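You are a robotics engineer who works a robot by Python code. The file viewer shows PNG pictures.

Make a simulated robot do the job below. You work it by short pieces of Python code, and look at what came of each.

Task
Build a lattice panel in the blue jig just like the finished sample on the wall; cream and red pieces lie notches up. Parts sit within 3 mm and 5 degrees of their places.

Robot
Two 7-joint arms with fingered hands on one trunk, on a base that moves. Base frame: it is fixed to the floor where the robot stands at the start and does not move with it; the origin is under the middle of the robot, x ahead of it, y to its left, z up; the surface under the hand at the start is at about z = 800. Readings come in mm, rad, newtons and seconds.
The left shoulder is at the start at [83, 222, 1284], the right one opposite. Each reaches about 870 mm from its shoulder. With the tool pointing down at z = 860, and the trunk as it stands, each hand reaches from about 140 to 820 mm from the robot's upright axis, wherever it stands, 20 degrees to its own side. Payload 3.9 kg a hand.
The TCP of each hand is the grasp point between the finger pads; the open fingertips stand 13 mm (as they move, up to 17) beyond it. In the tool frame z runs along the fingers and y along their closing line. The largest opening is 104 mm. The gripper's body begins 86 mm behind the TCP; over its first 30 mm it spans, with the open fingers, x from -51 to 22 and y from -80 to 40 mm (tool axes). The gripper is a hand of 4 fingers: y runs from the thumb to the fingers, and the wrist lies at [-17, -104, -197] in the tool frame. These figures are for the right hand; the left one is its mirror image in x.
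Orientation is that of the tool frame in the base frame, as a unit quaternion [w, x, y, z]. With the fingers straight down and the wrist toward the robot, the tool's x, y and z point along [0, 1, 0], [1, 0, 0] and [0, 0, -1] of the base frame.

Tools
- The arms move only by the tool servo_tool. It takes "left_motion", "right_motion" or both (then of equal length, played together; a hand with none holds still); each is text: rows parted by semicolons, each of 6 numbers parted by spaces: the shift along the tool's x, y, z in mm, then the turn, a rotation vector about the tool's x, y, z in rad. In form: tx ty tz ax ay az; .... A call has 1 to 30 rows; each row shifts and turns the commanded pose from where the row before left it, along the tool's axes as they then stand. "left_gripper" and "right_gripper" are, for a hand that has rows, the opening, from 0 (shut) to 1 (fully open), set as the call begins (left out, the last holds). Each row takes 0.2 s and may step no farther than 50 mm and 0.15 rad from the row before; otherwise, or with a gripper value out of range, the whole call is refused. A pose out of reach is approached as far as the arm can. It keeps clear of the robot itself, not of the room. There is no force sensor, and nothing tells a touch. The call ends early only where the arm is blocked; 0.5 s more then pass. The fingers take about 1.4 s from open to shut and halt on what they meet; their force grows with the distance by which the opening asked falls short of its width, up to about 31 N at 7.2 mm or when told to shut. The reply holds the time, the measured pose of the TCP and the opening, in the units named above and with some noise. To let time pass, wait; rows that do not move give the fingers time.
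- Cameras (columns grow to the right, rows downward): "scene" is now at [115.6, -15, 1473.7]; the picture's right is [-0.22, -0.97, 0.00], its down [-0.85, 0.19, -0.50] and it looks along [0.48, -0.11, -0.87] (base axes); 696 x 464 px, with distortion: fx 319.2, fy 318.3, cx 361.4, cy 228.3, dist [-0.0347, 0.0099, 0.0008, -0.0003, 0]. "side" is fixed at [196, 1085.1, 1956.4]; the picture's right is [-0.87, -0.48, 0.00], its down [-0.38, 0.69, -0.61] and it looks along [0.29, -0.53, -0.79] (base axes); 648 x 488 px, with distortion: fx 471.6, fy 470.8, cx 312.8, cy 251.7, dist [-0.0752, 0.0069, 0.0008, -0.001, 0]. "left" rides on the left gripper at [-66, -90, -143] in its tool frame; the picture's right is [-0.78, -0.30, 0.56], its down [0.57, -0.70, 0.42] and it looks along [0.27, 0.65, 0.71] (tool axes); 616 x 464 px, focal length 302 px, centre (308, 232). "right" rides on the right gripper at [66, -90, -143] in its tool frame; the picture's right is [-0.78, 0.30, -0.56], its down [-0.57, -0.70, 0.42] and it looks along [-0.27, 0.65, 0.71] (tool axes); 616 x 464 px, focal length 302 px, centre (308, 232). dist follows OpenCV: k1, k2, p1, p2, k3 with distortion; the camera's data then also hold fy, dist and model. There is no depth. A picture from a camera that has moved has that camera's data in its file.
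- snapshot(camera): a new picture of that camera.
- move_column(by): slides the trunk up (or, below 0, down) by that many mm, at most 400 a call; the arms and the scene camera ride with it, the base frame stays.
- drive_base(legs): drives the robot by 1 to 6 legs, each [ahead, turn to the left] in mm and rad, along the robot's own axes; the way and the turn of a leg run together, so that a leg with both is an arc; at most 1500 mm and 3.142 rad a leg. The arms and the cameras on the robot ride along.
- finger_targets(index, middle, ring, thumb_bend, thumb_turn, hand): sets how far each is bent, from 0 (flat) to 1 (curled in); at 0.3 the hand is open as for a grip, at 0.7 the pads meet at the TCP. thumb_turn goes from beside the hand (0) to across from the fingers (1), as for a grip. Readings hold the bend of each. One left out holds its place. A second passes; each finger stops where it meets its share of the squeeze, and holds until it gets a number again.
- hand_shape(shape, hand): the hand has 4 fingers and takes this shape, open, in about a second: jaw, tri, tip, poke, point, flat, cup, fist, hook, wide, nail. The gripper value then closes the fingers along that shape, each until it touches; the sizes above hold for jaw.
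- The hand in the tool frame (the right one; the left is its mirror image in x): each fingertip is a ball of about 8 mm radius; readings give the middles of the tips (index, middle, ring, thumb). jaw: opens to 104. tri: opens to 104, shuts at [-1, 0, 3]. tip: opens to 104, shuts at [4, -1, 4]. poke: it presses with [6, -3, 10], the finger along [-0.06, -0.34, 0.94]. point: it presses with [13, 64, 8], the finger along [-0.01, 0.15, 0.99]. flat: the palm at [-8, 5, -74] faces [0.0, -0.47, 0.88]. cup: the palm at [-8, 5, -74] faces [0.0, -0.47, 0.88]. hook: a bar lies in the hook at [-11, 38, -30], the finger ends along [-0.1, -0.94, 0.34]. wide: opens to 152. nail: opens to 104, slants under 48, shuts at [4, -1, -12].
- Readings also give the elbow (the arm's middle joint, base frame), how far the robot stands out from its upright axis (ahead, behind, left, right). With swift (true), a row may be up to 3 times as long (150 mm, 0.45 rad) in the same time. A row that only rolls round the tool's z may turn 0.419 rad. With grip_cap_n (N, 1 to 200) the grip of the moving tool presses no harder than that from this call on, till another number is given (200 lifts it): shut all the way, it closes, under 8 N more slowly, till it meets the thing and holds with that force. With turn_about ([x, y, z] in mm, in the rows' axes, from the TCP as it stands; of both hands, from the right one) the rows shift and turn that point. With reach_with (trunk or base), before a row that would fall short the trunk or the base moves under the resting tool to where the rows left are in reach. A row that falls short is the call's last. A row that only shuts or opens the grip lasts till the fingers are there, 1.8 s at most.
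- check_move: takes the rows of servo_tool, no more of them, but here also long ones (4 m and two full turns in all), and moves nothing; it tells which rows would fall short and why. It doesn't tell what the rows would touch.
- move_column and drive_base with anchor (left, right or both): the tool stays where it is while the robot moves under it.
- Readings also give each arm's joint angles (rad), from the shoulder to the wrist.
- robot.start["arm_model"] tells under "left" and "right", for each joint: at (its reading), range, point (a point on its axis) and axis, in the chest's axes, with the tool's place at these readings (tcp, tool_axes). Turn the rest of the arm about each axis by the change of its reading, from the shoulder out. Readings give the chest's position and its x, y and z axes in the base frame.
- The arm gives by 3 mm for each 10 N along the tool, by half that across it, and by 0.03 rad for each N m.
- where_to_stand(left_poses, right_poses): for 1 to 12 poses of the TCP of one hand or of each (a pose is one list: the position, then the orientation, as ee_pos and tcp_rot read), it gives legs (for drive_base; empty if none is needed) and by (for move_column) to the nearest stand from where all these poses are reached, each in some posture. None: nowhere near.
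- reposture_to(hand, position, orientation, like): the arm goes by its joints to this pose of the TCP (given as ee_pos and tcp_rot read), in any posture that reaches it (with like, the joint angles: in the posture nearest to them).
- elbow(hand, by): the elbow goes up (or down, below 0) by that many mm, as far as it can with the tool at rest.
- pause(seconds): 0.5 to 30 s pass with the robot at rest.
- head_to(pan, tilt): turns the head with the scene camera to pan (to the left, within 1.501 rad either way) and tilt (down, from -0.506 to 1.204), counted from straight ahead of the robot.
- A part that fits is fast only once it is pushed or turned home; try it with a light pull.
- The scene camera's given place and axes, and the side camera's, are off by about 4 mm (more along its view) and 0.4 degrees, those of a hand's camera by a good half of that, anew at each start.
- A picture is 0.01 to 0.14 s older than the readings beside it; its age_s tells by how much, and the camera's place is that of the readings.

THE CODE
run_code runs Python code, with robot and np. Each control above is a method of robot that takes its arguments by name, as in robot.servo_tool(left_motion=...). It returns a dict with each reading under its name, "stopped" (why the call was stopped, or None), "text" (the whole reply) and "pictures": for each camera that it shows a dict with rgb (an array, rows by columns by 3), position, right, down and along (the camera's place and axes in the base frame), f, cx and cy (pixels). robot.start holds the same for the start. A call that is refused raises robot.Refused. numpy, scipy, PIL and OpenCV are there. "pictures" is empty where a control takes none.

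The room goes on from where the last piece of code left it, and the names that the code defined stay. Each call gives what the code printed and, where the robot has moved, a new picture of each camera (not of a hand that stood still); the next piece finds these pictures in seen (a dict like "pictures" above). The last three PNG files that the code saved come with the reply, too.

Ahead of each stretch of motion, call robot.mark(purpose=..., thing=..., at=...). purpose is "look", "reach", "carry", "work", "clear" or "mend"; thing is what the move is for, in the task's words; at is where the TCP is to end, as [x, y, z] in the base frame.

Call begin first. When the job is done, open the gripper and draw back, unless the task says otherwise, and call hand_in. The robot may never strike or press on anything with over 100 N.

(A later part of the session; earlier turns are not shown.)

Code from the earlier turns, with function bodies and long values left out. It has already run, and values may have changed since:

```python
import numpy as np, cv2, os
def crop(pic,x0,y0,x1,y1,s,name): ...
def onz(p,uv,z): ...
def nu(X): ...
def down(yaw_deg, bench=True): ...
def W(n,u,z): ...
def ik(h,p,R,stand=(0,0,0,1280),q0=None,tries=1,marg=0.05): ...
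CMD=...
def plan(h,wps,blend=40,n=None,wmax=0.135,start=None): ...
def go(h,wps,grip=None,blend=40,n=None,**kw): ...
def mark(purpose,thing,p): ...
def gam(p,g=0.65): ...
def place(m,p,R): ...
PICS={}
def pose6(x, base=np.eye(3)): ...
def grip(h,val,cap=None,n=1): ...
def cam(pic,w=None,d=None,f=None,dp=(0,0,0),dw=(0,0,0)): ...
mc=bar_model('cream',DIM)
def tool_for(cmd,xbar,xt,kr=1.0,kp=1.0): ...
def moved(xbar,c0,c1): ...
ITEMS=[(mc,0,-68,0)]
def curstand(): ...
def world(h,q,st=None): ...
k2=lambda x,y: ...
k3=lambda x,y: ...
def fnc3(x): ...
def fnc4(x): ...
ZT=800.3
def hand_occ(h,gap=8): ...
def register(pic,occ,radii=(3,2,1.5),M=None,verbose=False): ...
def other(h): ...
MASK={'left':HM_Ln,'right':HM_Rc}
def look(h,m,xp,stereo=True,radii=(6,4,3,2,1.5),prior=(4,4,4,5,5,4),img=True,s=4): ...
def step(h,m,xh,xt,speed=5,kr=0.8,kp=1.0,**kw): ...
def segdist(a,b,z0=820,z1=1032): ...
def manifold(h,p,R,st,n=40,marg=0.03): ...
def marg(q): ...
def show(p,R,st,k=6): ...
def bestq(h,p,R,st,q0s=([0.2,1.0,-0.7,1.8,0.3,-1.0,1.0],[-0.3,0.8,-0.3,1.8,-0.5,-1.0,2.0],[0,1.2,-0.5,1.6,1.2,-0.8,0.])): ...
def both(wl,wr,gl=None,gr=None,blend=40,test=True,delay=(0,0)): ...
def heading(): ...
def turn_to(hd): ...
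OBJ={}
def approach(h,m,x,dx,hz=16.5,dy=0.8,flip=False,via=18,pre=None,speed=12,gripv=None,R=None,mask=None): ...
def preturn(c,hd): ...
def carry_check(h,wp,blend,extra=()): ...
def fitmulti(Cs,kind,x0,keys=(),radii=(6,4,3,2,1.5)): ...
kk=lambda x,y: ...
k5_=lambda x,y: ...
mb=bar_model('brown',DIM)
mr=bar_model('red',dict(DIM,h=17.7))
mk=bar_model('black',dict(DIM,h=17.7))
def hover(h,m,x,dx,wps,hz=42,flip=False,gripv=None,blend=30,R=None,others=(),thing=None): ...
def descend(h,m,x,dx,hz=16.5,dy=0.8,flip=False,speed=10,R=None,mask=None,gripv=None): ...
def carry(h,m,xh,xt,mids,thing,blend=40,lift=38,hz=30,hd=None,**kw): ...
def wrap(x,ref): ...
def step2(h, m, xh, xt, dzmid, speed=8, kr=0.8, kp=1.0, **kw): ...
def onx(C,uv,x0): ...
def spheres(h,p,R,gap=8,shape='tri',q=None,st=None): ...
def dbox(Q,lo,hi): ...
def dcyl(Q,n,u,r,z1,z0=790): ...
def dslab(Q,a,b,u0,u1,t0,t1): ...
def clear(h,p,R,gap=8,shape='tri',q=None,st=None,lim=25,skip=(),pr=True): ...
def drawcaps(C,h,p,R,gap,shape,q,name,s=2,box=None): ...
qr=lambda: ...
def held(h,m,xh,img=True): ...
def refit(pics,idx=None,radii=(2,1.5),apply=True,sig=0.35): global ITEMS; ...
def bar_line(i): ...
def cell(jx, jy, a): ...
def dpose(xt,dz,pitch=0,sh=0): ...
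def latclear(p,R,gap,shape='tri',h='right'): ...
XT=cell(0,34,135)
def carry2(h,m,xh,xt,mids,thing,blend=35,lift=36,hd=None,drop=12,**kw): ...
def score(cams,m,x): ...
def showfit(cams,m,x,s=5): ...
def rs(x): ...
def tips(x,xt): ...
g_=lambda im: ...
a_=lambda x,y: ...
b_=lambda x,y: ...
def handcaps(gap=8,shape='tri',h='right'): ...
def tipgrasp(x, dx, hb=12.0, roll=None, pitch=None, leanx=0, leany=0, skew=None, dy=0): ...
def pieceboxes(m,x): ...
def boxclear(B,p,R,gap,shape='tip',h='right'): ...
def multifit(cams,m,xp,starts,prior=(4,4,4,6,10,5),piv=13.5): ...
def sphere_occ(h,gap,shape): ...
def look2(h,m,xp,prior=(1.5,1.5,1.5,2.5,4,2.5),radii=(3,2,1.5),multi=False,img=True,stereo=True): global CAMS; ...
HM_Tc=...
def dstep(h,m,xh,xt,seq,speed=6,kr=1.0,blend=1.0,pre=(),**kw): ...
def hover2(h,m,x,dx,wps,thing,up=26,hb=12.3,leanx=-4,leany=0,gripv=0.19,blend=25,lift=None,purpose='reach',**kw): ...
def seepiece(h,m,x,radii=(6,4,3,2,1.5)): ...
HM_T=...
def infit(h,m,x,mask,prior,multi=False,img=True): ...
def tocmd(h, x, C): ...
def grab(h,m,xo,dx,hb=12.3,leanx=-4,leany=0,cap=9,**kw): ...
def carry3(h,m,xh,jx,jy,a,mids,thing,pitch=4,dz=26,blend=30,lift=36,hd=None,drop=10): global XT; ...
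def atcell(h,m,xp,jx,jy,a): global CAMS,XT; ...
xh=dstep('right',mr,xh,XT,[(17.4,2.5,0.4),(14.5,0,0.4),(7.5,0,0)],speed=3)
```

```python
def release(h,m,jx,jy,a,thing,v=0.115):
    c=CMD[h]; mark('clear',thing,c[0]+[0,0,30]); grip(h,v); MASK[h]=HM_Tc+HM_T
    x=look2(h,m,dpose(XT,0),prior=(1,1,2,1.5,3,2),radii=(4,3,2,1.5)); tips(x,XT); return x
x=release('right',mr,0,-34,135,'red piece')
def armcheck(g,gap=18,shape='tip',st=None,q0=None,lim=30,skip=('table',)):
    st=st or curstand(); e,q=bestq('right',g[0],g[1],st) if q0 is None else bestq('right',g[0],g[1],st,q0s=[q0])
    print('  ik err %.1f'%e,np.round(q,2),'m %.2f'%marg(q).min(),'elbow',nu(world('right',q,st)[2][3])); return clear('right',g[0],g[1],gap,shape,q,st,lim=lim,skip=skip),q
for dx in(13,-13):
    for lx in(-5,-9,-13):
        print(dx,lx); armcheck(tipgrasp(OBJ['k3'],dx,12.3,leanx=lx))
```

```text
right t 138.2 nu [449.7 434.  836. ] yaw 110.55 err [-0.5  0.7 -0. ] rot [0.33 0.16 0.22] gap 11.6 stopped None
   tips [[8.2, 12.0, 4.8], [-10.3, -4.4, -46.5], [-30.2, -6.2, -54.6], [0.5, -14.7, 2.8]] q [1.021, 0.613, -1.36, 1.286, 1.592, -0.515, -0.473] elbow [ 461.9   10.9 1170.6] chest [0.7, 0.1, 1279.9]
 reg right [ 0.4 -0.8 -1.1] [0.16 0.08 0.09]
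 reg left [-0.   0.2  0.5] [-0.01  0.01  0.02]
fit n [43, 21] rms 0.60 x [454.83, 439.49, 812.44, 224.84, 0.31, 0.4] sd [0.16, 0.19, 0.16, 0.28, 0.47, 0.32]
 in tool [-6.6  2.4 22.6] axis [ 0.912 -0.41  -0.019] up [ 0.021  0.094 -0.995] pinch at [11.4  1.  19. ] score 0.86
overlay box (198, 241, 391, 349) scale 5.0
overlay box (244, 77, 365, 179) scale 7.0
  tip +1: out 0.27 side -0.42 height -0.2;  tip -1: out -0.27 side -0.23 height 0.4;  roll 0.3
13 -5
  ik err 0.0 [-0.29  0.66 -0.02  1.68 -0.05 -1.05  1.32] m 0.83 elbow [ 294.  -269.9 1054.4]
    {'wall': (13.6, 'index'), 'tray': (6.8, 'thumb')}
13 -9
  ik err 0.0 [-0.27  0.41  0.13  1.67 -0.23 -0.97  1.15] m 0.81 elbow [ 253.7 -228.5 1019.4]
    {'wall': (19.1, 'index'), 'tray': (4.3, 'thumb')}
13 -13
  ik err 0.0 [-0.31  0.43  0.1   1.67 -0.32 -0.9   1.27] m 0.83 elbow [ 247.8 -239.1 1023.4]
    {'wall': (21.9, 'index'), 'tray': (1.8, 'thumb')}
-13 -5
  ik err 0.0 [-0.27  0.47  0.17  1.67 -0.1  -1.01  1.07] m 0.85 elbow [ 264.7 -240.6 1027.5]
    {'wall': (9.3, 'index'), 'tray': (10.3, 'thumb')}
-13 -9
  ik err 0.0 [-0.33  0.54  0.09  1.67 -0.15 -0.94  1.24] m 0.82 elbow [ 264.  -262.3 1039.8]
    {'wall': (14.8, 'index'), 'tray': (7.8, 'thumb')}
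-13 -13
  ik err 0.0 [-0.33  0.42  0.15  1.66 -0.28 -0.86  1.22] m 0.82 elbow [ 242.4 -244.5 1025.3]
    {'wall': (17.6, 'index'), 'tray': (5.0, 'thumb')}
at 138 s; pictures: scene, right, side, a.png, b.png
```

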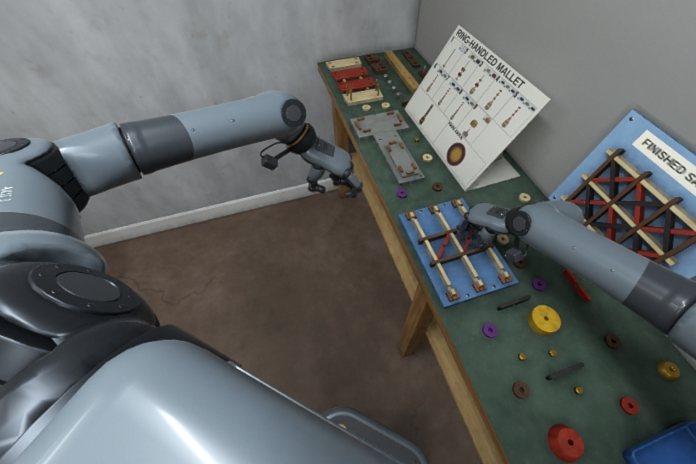

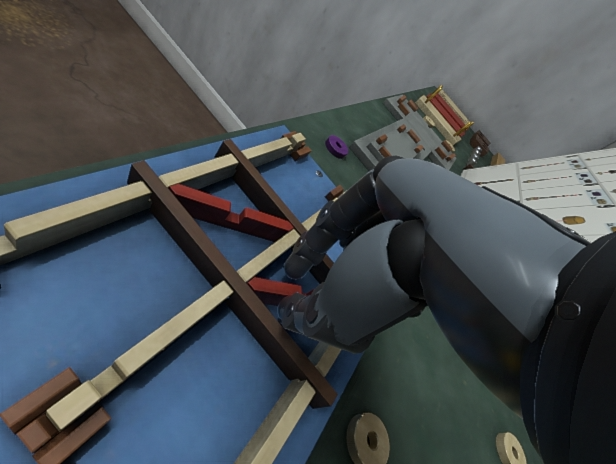

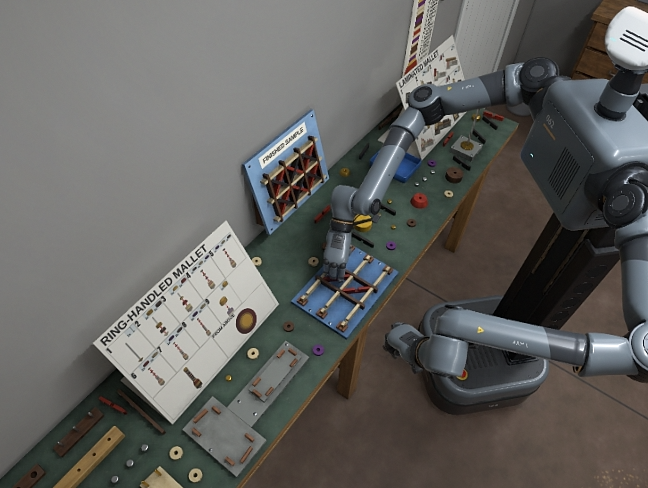

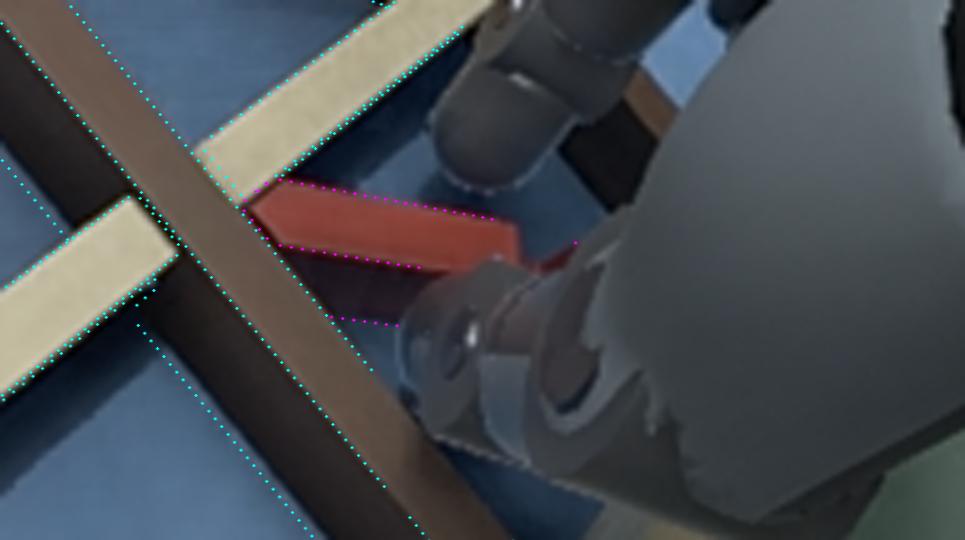

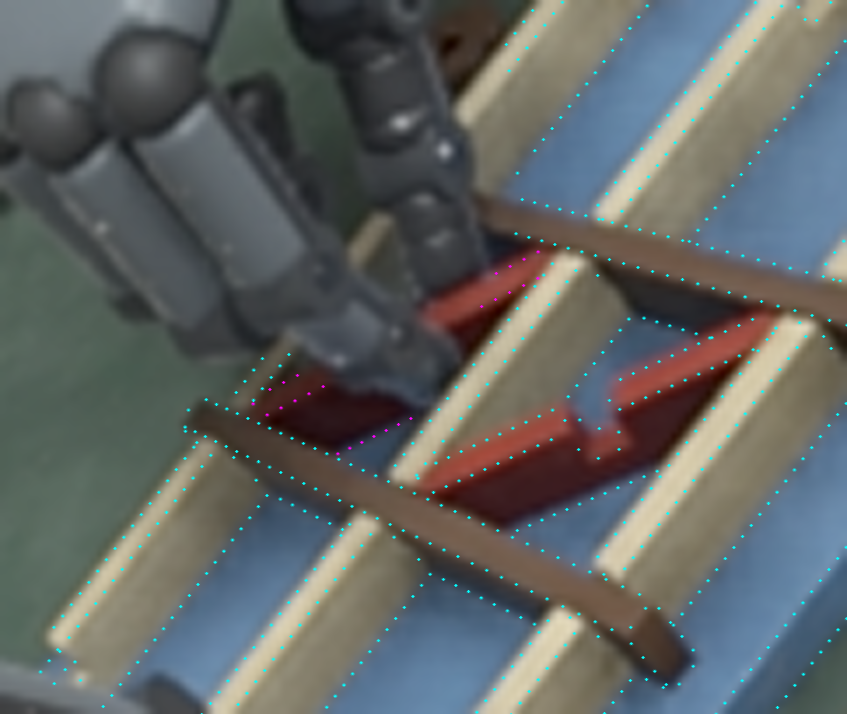

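```python
ITEMS.append((mr,-0.5,-34.5,135.2)); SKEW=25.0
xt=cell(0,-34,45)
for dx in(-17,-15,-13,13,15,17):
    for dz in(8,5):
        g=tipgrasp(dpose(xt,dz),dx,12.3,leanx=-5); a,b=latclear(*g,2,'tip'),latclear(*g,12,'tip'); print(dx,dz,a['index'],a['thumb'],'|',b['index'],b['thumb'])
```

```text
cell 0 -34 diag 85.28 vs nominal [ 0.49 -0.53 -0.34]
-17 8 2.2 3.0 | -2.1 1.3
-17 5 1.5 2.1 | -2.7 0.6
-15 8 3.6 2.1 | -0.8 -0.1
-15 5 2.6 1.5 | -1.3 -0.4
-13 8 2.4 0.1 | 0.5 -2.0
-13 5 2.1 -0.3 | 0.1 -2.4
13 8 0.3 0.6 | -1.6 0.5
13 5 -0.1 0.3 | -2.3 -1.6
15 8 2.2 2.6 | 0.2 -0.9
15 5 1.9 0.9 | -0.3 -2.6
17 8 3.9 1.9 | 2.1 -2.2
17 5 3.7 -0.2 | 1.7 -3.4
at 138 s; pictures: none, as the robot has not moved
```

```python
def pathcheck(wp,blend=30,gap=18,shape='tip',st=None,start=None,q0=None,skip=('table',),lim=40):
    st=st or curstand(); ps=plan('right',wp,blend,start=start); q=qr() if q0 is None else q0; worst={}
    for p,R in ps:
        e,q=ik('right',p,R,st,q0=q)
        for k,v in clear('right',p,R,gap,shape,q,st,skip=skip,pr=False).items():
            if k not in worst or v[0]<worst[k][0]: worst[k]=v+(nu(p).round().tolist(),)
    print(len(ps),'rows; end q',np.round(q,2),'e %.1f'%e,{k:v for k,v in worst.items() if v[0]<lim}); return q
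c=CMD['right']; x=np.array(OBJ['k3'],float); x[0]+=1.0
g=tipgrasp(x,-14.5,12.3,leanx=-6)
wps=[(c[0]+[0,0,30],c[1],12),(W(500,280,880),down(70)),(W(620,0,880),down(5)),(g[0]+[0,0,42],g[1],40)]
pathcheck(wps+[(g[0]+[0,0,26],g[1])],30)
xo=hover2('right',mk,x,-14.5,wps,'black piece',leanx=-6,blend=30,gripv=0.19)
```

```text
21 rows; end q [-0.02  1.61 -0.92  1.81  0.21 -0.83  2.27] e 0.0 {'wall': (9.5, 'index', [705.0, -111.0, 842.0]), 'signL': (37.4, 'wrist', [705.0, -111.0, 842.0]), 'tray': (25.3, 'thumb', [705.0, -111.0, 842.0])}
21 every row is in reach
right t 142.9 nu [ 706.  -111.2  837.1] yaw -15.70 err [ 1.1 -0.5 -4.6] rot [ 0.16  0.46 -0.05] gap 19.3 stopped None
   tips [[7.9, 15.2, 3.8], [-11.3, -3.8, -45.7], [-30.1, -7.7, -54.4], [1.2, -18.3, 2.6]] q [-0.016, 1.607, -0.918, 1.808, 0.227, -0.829, 2.257] elbow [ 423.5 -301.  1263.7] chest [1.1, 0.6, 1276.7]
fit n [100] rms 0.53 x [701.61, -92.54, 799.83, 99.57] sd [0.12, 0.09, 0.27, 0.11]
overlay box (120, 225, 365, 370) scale 4.0
 moved [-1.  -0.3 -0.3  0.1  0.   0. ]
 pinch at [-14.7  -2.   34. ]
at 143 s; pictures: scene, right, side, a.png
```

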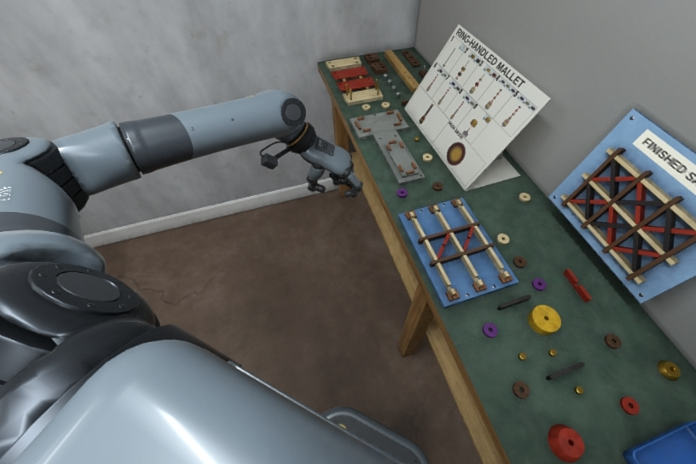

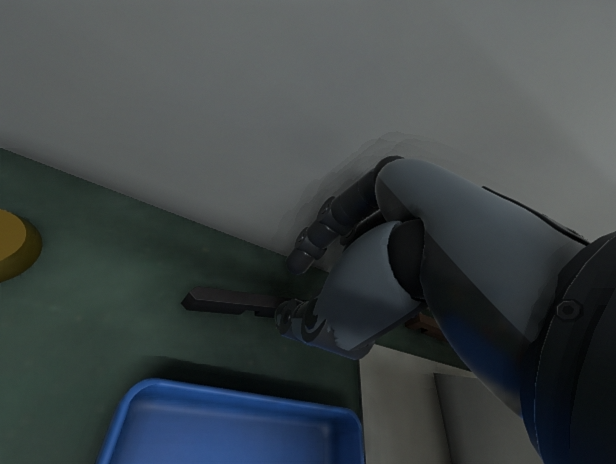

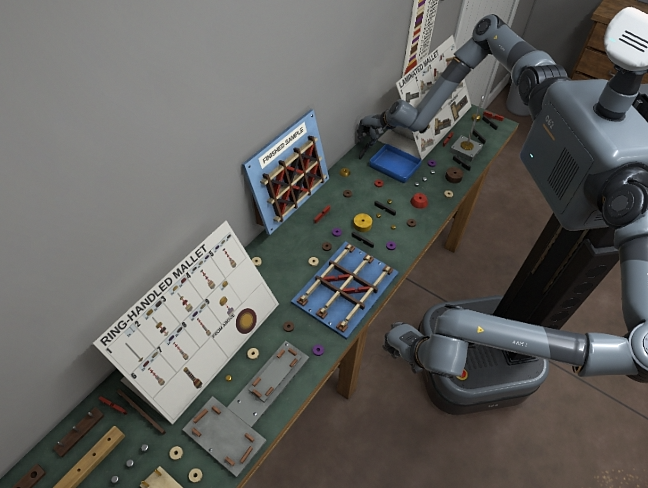

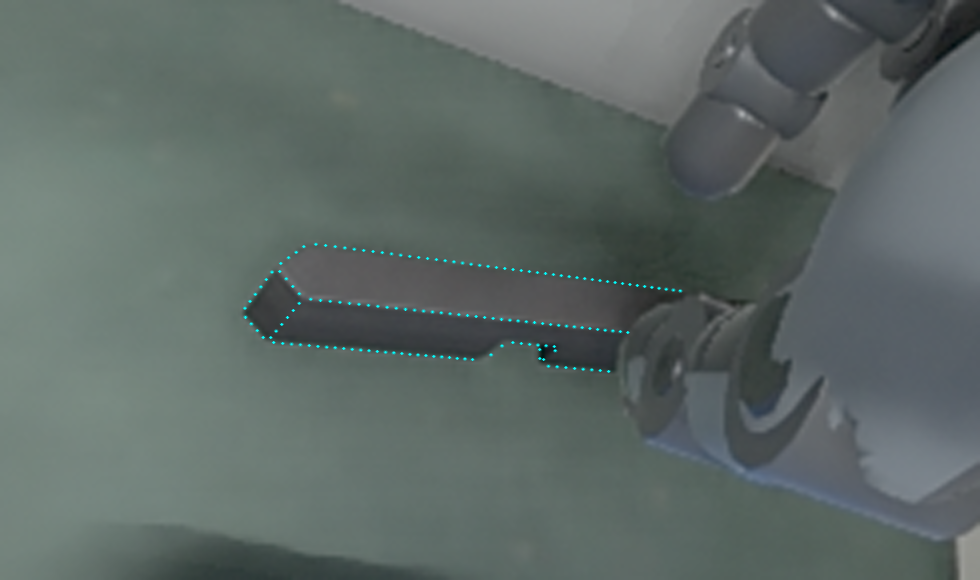

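```python
PW1=PICS[list(PICS)[-1]]
xo[2]=ZT; g=tipgrasp(xo,-14.5,12.3,leanx=-6)
go('right',[(g[0]+[0,0,13],g[1],10)])
x1,pc,C=infit('right',mk,xo,HM_T,[2,2,0.3,2,0.3,0.3]); PW2=C['src']
crop(gam(PW2,0.45),330,290,560,464,5,'b.png')
```

```text
right t 143.8 nu [ 705.1 -110.7  824.1] yaw -15.70 err [ 1.1  0.2 -4.7] rot [-0.03  0.34 -0.16] gap 19.3 stopped None
   tips [[7.9, 15.2, 3.8], [-11.3, -3.8, -45.7], [-30.1, -7.7, -54.4], [1.2, -18.3, 2.6]] q [-0.012, 1.56, -0.925, 1.772, 0.199, -0.829, 2.253] elbow [ 425.  -298.5 1249. ] chest [0.7, 0.3, 1276.7]
fit n [95] rms 0.47 x [701.88, -92.36, 799.96, 99.57, -0.31, 0.01] sd [0.14, 0.12, 0.28, 0.16, 0.17, 0.25]
 pinch at [-14.2  -0.9  21. ] axis [ 0.906 -0.424  0.002] up [ 0.042  0.083 -0.996] score 0.63
overlay box (147, 224, 356, 362) scale 5.0
at 144 s; pictures: scene, right, side, a.png, b.png
```

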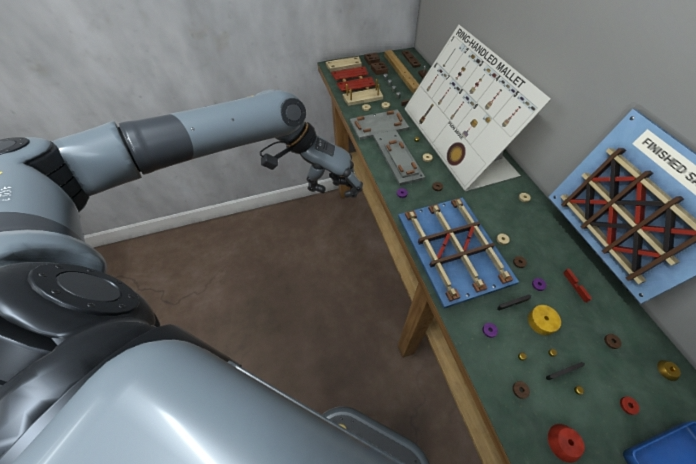

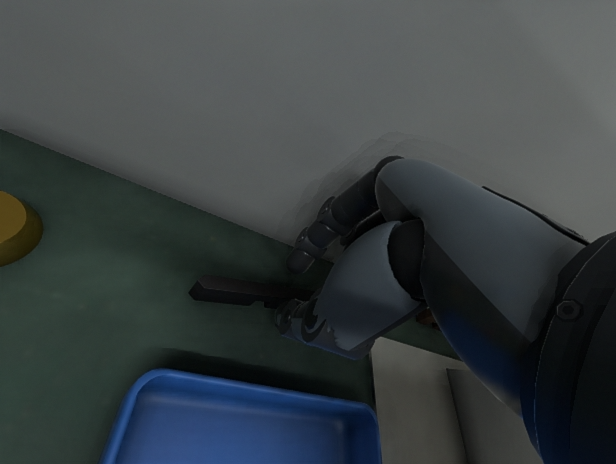

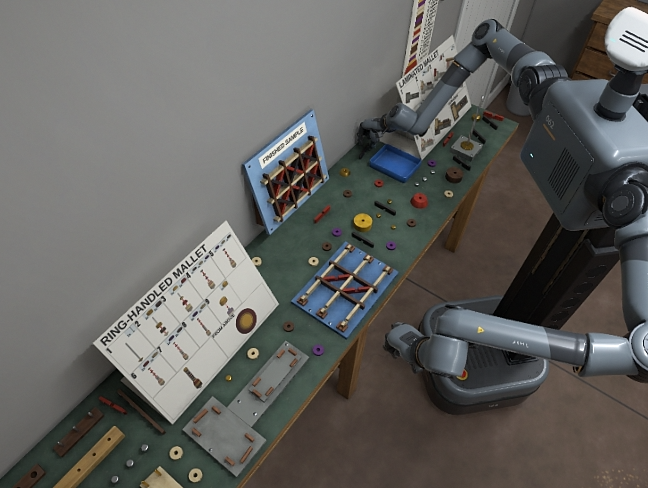

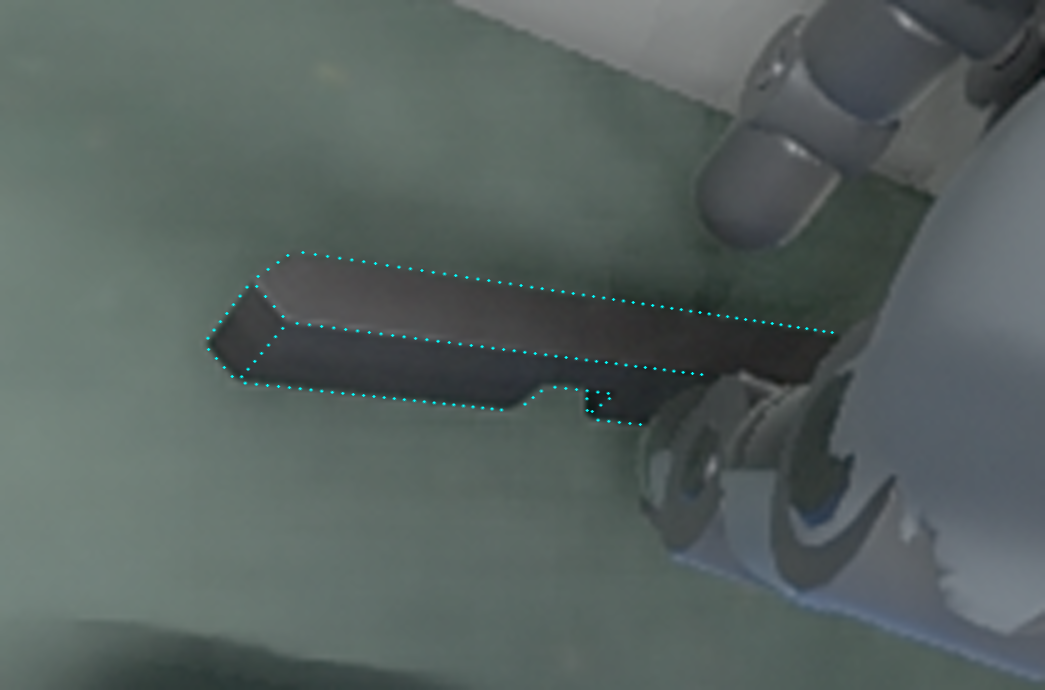

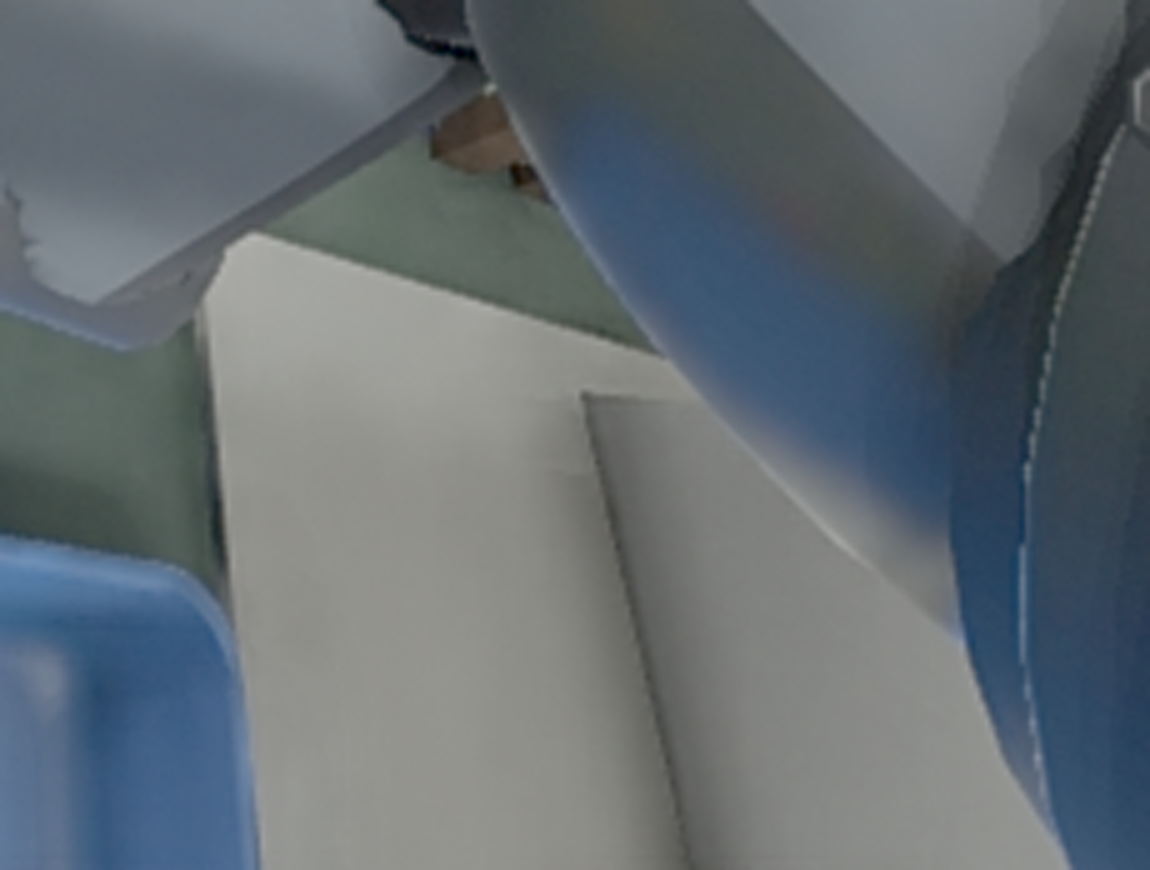

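```python
def resync(h,d): CMD[h]=(CMD[h][0]+W(*d),CMD[h][1])
resync('right',(0.9,0,-4.3))
for P_ in(PW1,PW2):
    C=cam(P_); im=P_['f32']
    # wall/table boundary
    pts=[]
    for x_ in range(10,280,15):
        col=im[100:300,x_].sum(1); g_=np.diff(cv2.GaussianBlur(col.reshape(-1,1),(1,3),0).ravel()); y0=100+np.argmin(g_[:170]) if True else 0
        pts.append((x_+0.5,y0+1.0))
    X=onz(C,np.array(pts),800.3); print(np.round([nu(x)[:2] for x in X],1).tolist())
C=cam(PW2); b_=lambda x,y:(330+x/5,290+y/5)
for nm,uv,z in[('foot back edge',b_(255,235),803),('foot back edge2',b_(660,357),803),('foot left',b_(210,330),803),('foot left2',b_(230,560),803),('gusset corner',b_(583,394),803),('gusset base',b_(690,865),803),('b4 corner',b_(432,155),800.3),('tray rim',b_(0,535),825),('tray rim',b_(170,565),825),('tray rim',(165,368),825)]:
    print(nm,nu(onz(C,uv,z)))
print(np.round(nu(onz(C,(8,215),815)),1))
```

```text
[[696.6, 28.8], [753.7, 51.3], [753.5, 44.2], [753.2, 36.9], [753.6, 29.6], [753.4, 21.8], [753.1, 13.7], [753.5, 5.5], [753.3, -3.2], [753.0, -12.3], [752.7, -21.7], [753.1, -31.2], [752.8, -41.4], [752.5, -51.9], [753.0, -62.7], [752.7, -74.2], [752.3, -86.2], [752.8, -98.6]]
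[[753.8, 57.9], [753.8, 51.5], [753.8, 44.8], [753.7, 37.9], [753.7, 30.8], [753.7, 23.4], [753.6, 15.7], [753.6, 7.8], [753.6, -0.4], [753.5, -9.0], [753.5, -17.9], [753.5, -27.1], [753.4, -36.8], [753.4, -46.8], [753.3, -57.3], [753.3, -68.2], [752.4, -79.7], [752.3, -91.6]]
foot back edge [ 700.3 -194.4  803. ]
foot back edge2 [ 699.6 -291.6  803. ]
foot left [ 684.5 -183.2  803. ]
foot left2 [ 655.8 -182.8  803. ]
gusset corner [ 689.4 -266.5  803. ]
gusset base [ 627.2 -265.4  803. ]
b4 corner [ 725.6 -243.3  800.3]
tray rim [ 649.6 -129.5  825. ]
tray rim [ 649.4 -152.4  825. ]
tray rim [650.3 -47.4 825. ]
[700.2  29.9 815. ]
at 144 s; pictures: none, as the robot has not moved
```

```python
def grab(h,m,xo,dx,hb=12.3,leanx=-4,leany=0,cap=9,**kw):
    xo=np.array(xo,float); xo[2]=ZT; g=tipgrasp(xo,dx,hb,leanx=leanx,leany=leany,**kw)
    go(h,([(g[0]+[0,0,14],g[1],12)] if CMD[h][0][2]>g[0][2]+17 else [])+[(g[0],g[1],8)],blend=3)
    x1,pc,C=infit(h,m,xo,HM_T,[2,2,0.5,2,0.7,0.3]); print(' moved',np.round(x1-xo,1))
    assert abs(pc[1])<2.2 and abs(pc[0]-dx)<2.5 and 10<pc[2]<14.2 and abs(x1[4])<3
    grip(h,0,cap,n=2); x1[4]=x1[5]=0
    x2,pc,C=infit(h,m,x1,HM_Tc,[2,2,0.7,4,4,1.5],multi=True); return tocmd(h,x2,C)
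xh=grab('right',mk,x1*[1,1,1,1,0,0],-14.5,leanx=-6); print(np.round(xh,2))
```

```text
right t 144.6 nu [ 704.7 -109.3  814.5] yaw -15.69 err [ 0.5  1.5 -1.3] rot [ 0.01  0.5  -0.16] gap 19.3 stopped None
   tips [[7.9, 15.2, 3.8], [-11.3, -3.8, -45.7], [-30.1, -7.7, -54.4], [1.2, -18.3, 2.6]] q [-0.01, 1.531, -0.93, 1.747, 0.183, -0.829, 2.253] elbow [ 424.9 -298.1 1241.4] chest [0.8, 0.4, 1276.7]
fit n [101] rms 0.52 x [702.1, -92.71, 799.16, 99.45, -0.31, 0.01] sd [0.2, 0.14, 0.4, 0.17, 0.22, 0.24]
 pinch at [-13.5  -0.   13. ] axis [ 0.906 -0.422  0.004] up [ 0.043  0.084 -0.996] score 0.63
overlay box (153, 216, 365, 357) scale 5.0
 moved [ 0.2 -0.3 -1.1 -0.1 -0.3  0. ]
right t 146.3 nu [ 704.9 -109.4  814.6] yaw -15.70 err [ 0.6  1.3 -1.2] rot [ 0.07  0.4  -0.15] gap 4.7 stopped None
   tips [[6.9, 5.4, 4.1], [-11.0, -4.7, -53.3], [-30.2, -7.2, -60.8], [-0.8, -11.4, 2.2]] q [-0.012, 1.531, -0.93, 1.747, 0.183, -0.829, 2.253] elbow [ 424.9 -298.1 1241.4] chest [0.8, 0.3, 1276.7]
   [ 0.65 77.11] [702.15 -94.38 799.   105.2   -1.67   1.16]
   [ 0.65 77.06] [702.12 -94.37 799.07 105.21  -1.68   1.16]
   [ 0.65 77.03] [702.15 -94.38 799.01 105.21  -1.68   1.15]
fit n [86] rms 0.40 x [702.22, -94.45, 798.87, 105.17, -1.63, 1.28] sd [0.24, 0.2, 0.49, 0.2, 0.24, 0.37]
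 pinch at [-12.1   0.7  13.1] axis [ 0.859 -0.512  0.016] up [ 0.05   0.054 -0.997] score 0.65
overlay box (155, 225, 366, 352) scale 5.0
[702.18 -95.01 799.29 105.17  -1.63   1.28]
at 146 s; pictures: scene, right, side, a.png
```

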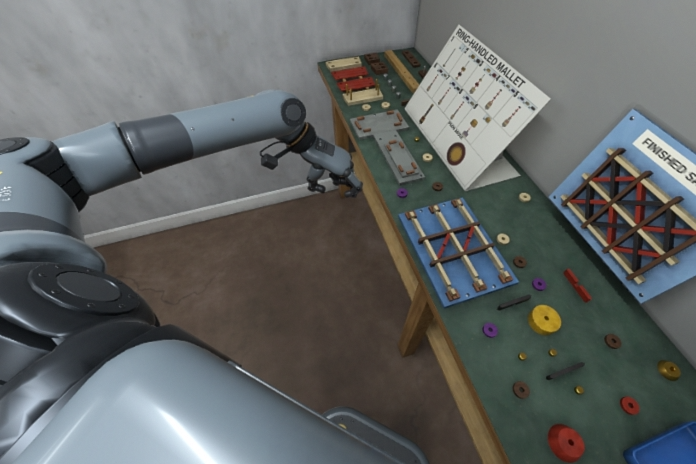

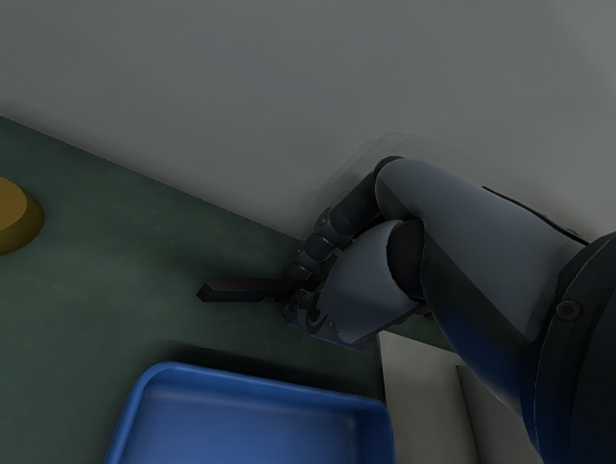

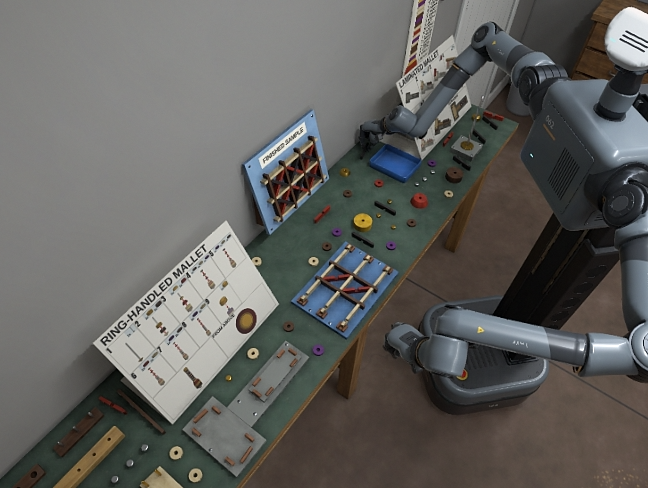

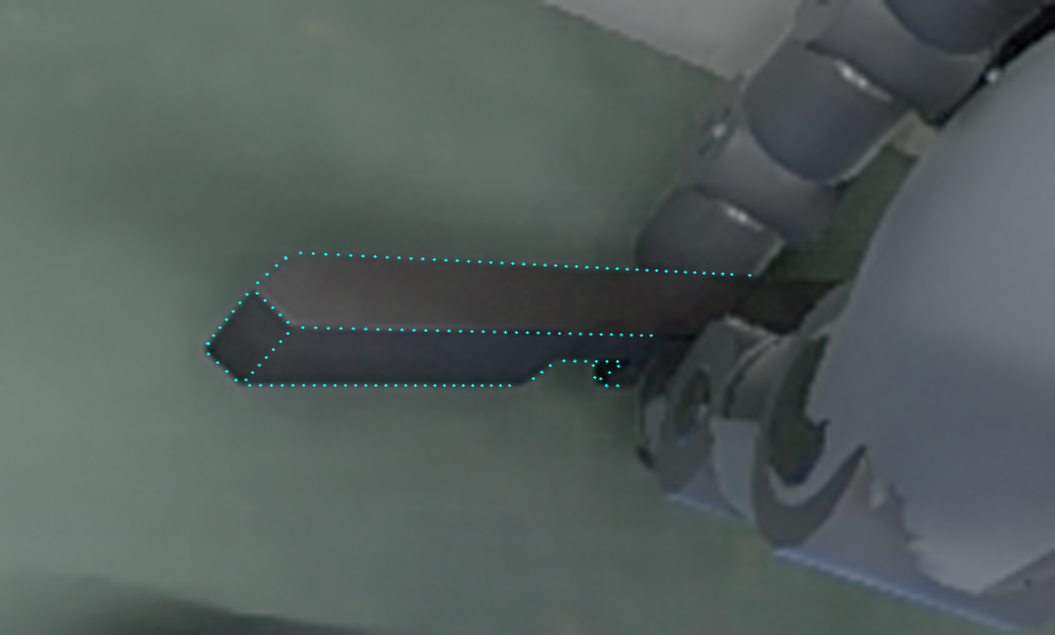

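```python
xh=np.array([702.0,-93.2,799.8,100.0,-0.5,0.5])
xh=carry3('right',mk,xh,0,-34,45,[(W(620,0,885),down(-5)),(W(490,300,880),down(15))],'black piece',lift=45)
```

```text
cell 0 -34 diag 85.28 vs nominal [ 0.49 -0.53 -0.34]
18 every row is in reach
right t 150.4 nu [465.9 425.  858.4] yaw 19.08 err [-1.3 -1.3  3. ] rot [0.41 0.34 0.06] gap 2.9 stopped None
   tips [[7.5, 7.6, 3.5], [-12.2, -3.2, -57.1], [-30.3, -4.9, -63.4], [-0.5, -11.1, 2.5]] q [0.864, 0.367, -1.299, 1.332, 0.194, -1.403, 1.773] elbow [ 409.2   34.4 1108.2] chest [-0.0, 0.4, 1279.1]
 reg right [-1.7  0.4  1.2] [-0.04  0.04  0.1 ]
 reg left [0.  0.4 0.8] [-0.   -0.01  0.03]
   [  0.73 114.6 ] [455.15 438.89 841.07 135.85  -0.34   4.18]
   [  0.73 114.28] [455.14 438.88 841.07 135.83  -0.32   4.18]
   [  0.73 113.96] [455.14 438.9  841.04 135.86  -0.32   4.13]
fit n [98, 34] rms 0.55 x [455.02, 438.88, 841.26, 135.84, -0.37, 4.14] sd [0.21, 0.11, 0.31, 0.19, 0.25, 0.31]
 in tool [15.  -7.3 16. ] axis [ 0.891 -0.454  0.017] up [ 0.056  0.071 -0.996] pinch at [-12.9   0.9  12.5] score 0.73
 reg right [-1.7  0.4  1.2] [-0.04  0.04  0.1 ]
 reg left [0.  0.4 0.8] [-0.   -0.01  0.03]
0 [ -0.67 -68.53   0.05]
1 [-0.53 -0.58 -0.04]
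2 [-0.28 68.37  0.06]
3 [33.89 -0.17 90.06]
4 [-34.39  -0.97  90.04]
5 [ -0.01  33.82 133.69]
6 [ -0.22 -34.33 135.29]
cell 0 -34 diag 84.99 vs nominal [ 0.58 -0.23 -0.14]
 reg right [-1.6  0.4  1.2] [-0.04  0.05  0.12]
 reg left [0.2 0.4 0.7] [-0.   -0.01  0.03]
fit n [98, 34] rms 0.55 x [455.03, 438.95, 841.34, 135.93, -0.36, 4.05] sd [0.2, 0.11, 0.31, 0.18, 0.25, 0.31]
 in tool [15.1 -7.4 15.9] axis [ 0.89  -0.455  0.015] up [ 0.054  0.072 -0.996] pinch at [-13.    0.9  12.4] score 0.73
overlay box (159, 233, 371, 339) scale 5.0
overlay box (252, 57, 333, 176) scale 7.0
  tip +1: out -0.45 side 1.85 height 26.1;  tip -1: out 0.21 side -0.24 height 32.0;  roll -0.4
at 150 s; pictures: scene, right, side, a.png, b.png
```

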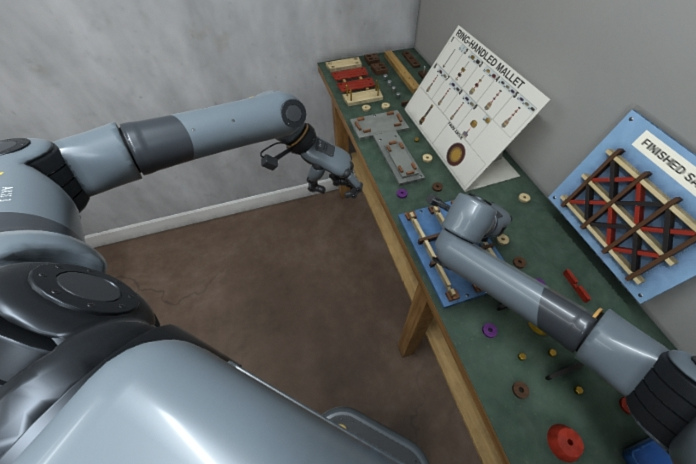

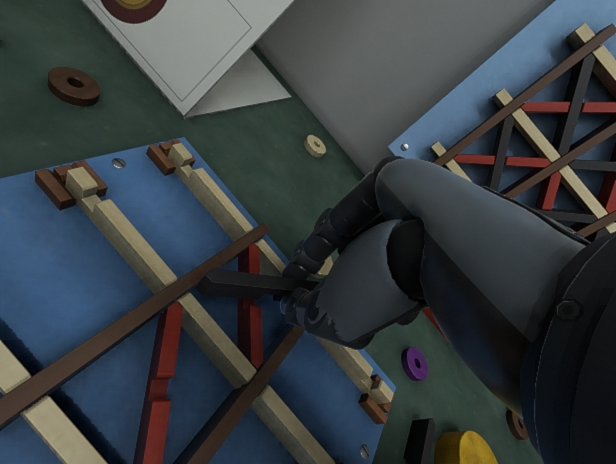

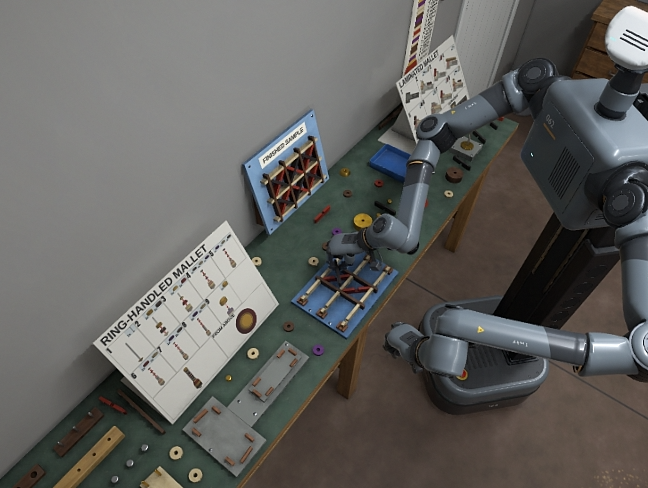

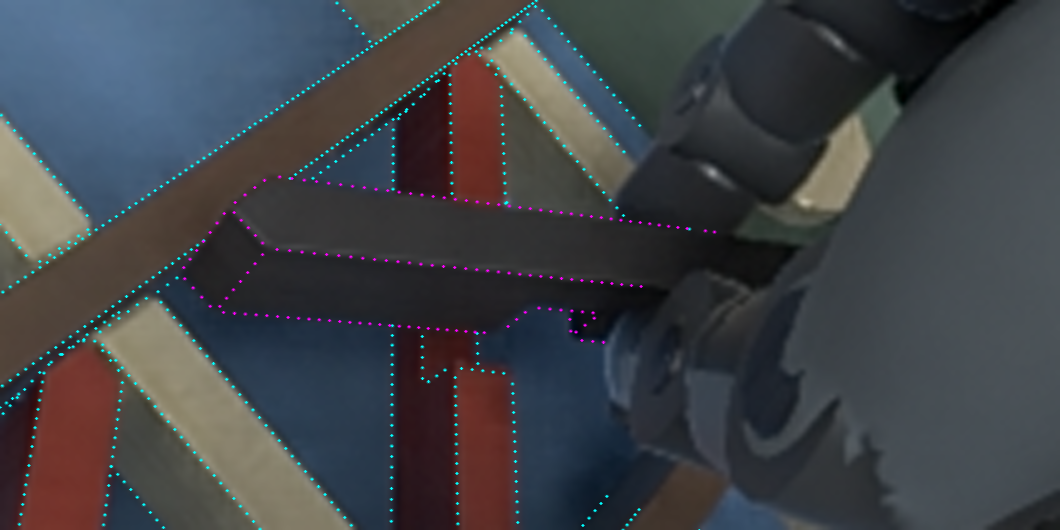

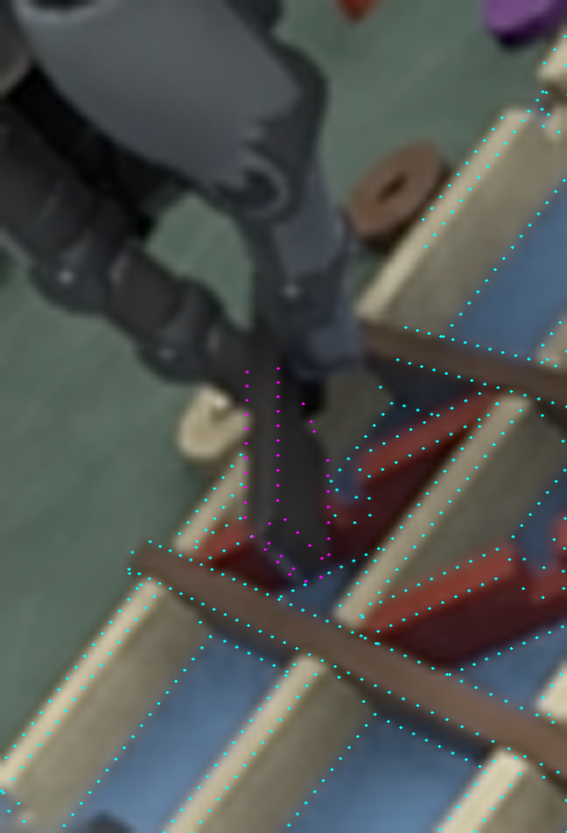

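```python
resync('right',(-2.2,0,2.9))
xh=dstep('right',mk,xh,XT,[(23.5,4,-1.0),(18.7,4,-1.0)],speed=5)
```

```text
right t 151.2 nu [467.6 426.7 848.1] yaw 17.78 err [1.8 0.4 0.1] rot [0.41 0.08 0.21] gap 3.0 stopped None
   tips [[7.5, 7.6, 3.5], [-12.2, -3.2, -57.1], [-30.3, -4.9, -63.4], [-0.5, -11.1, 2.5]] q [0.859, 0.342, -1.304, 1.286, 0.187, -1.395, 1.794] elbow [ 401.1   36.3 1107. ] chest [-0.3, 1.7, 1279.7]
 reg right [ 0.  -0.4  0.4] [ 0.11 -0.02  0.05]
 reg left [0.  0.4 0.3] [-0.    0.    0.02]
fit n [97, 30] rms 0.51 x [457.14, 439.53, 831.32, 133.46, 0.74, 4.4] sd [0.22, 0.11, 0.31, 0.2, 0.24, 0.33]
 in tool [15.3 -7.  16.1] axis [ 0.899 -0.437  0.021] up [ 0.066  0.088 -0.994] pinch at [-13.1   1.3  12.4] score 0.73
overlay box (159, 231, 371, 340) scale 5.0
overlay box (254, 61, 337, 180) scale 7.0
  tip +1: out -1.53 side -1.85 height 15.8;  tip -1: out 1.27 side -0.35 height 22.2;  roll 0.7
at 151 s; pictures: scene, right, side, a.png, b.png
```

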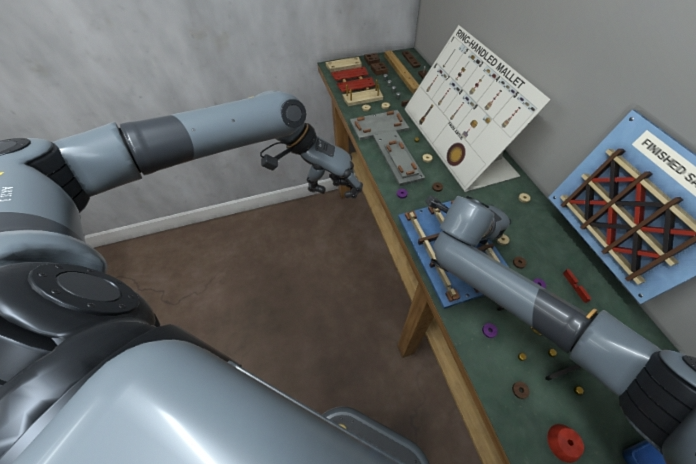

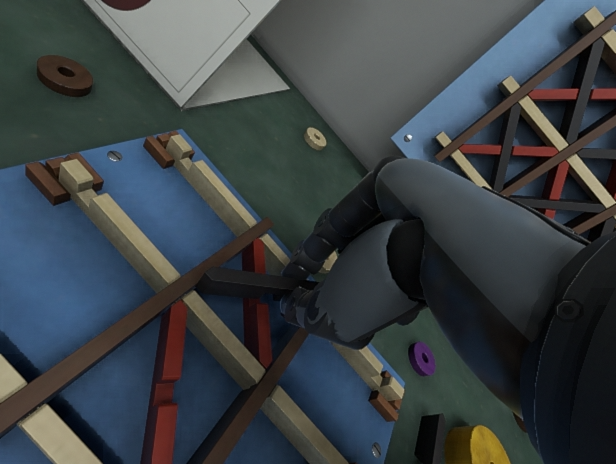

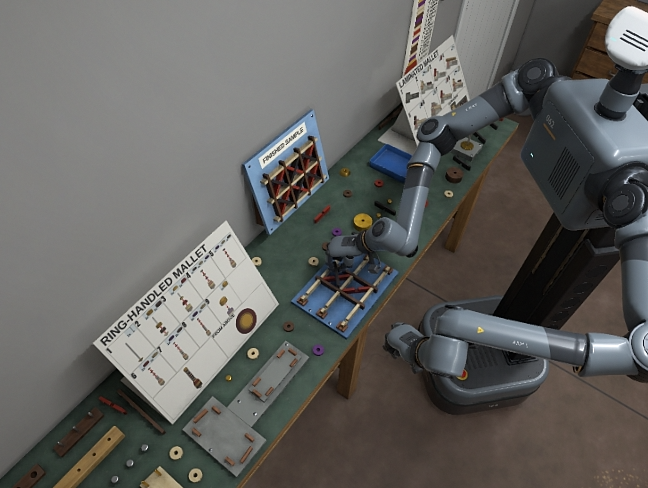

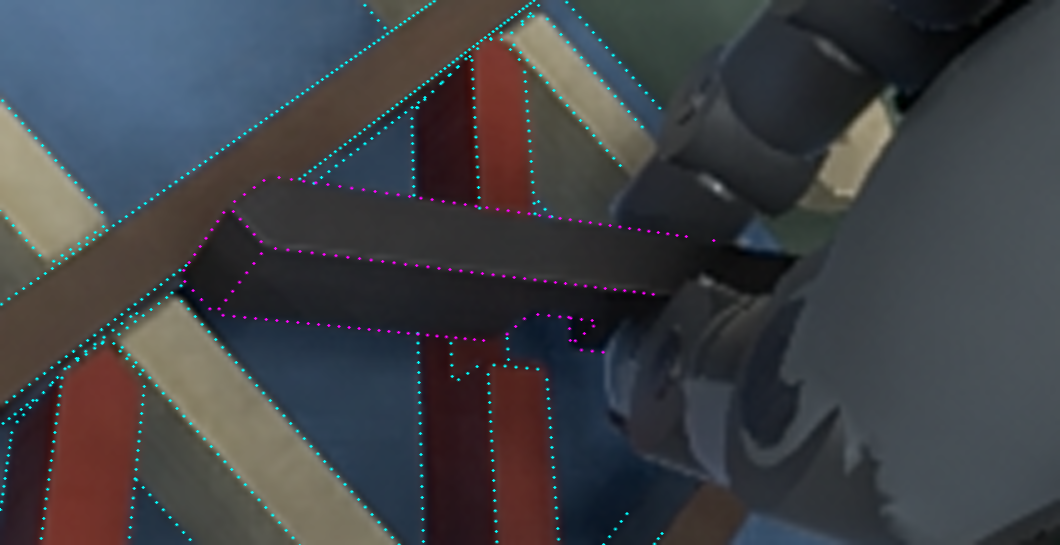

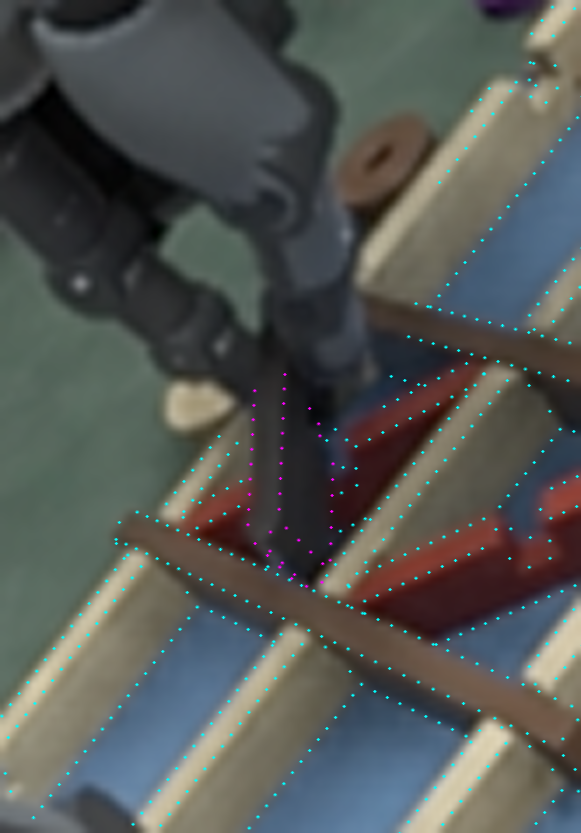

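```python
xh=dstep('right',mk,xh,XT,[(18.7,4,0.3),(15,0,0.3),(10,0,0)],speed=3)
```

```text
right t 152.5 nu [465.3 425.1 836.6] yaw 18.35 err [ 0.3 -0.5 -1.1] rot [0.08 0.5  0.1 ] gap 3.0 stopped None
   tips [[7.5, 7.6, 3.5], [-12.2, -3.2, -57.1], [-30.3, -4.9, -63.4], [-0.5, -11.1, 2.5]] q [0.82, 0.374, -1.288, 1.311, 0.173, -1.312, 1.819] elbow [ 406.    25.9 1099.3] chest [-0.3, 1.4, 1279.7]
 reg right [-0.1 -0.3  0.3] [ 0.08 -0.02  0.1 ]
 reg left [-0.1  0.3  0.5] [ 0.   -0.01  0.02]
fit n [92, 23] rms 0.56 x [454.84, 439.4, 821.69, 133.69, 0.96, 0.59] sd [0.23, 0.14, 0.38, 0.24, 0.24, 0.41]
 in tool [15.1 -6.9 16.3] axis [ 0.903 -0.428  0.033] up [ 0.079  0.09  -0.993] pinch at [-13.    1.3  12.5] score 0.75
overlay box (160, 230, 371, 340) scale 5.0
overlay box (258, 67, 342, 184) scale 7.0
  tip +1: out 0.12 side 0.04 height 9.0;  tip -1: out -0.13 side 1.21 height 9.8;  roll 1.0
at 153 s; pictures: scene, right, side, a.png, b.png
```

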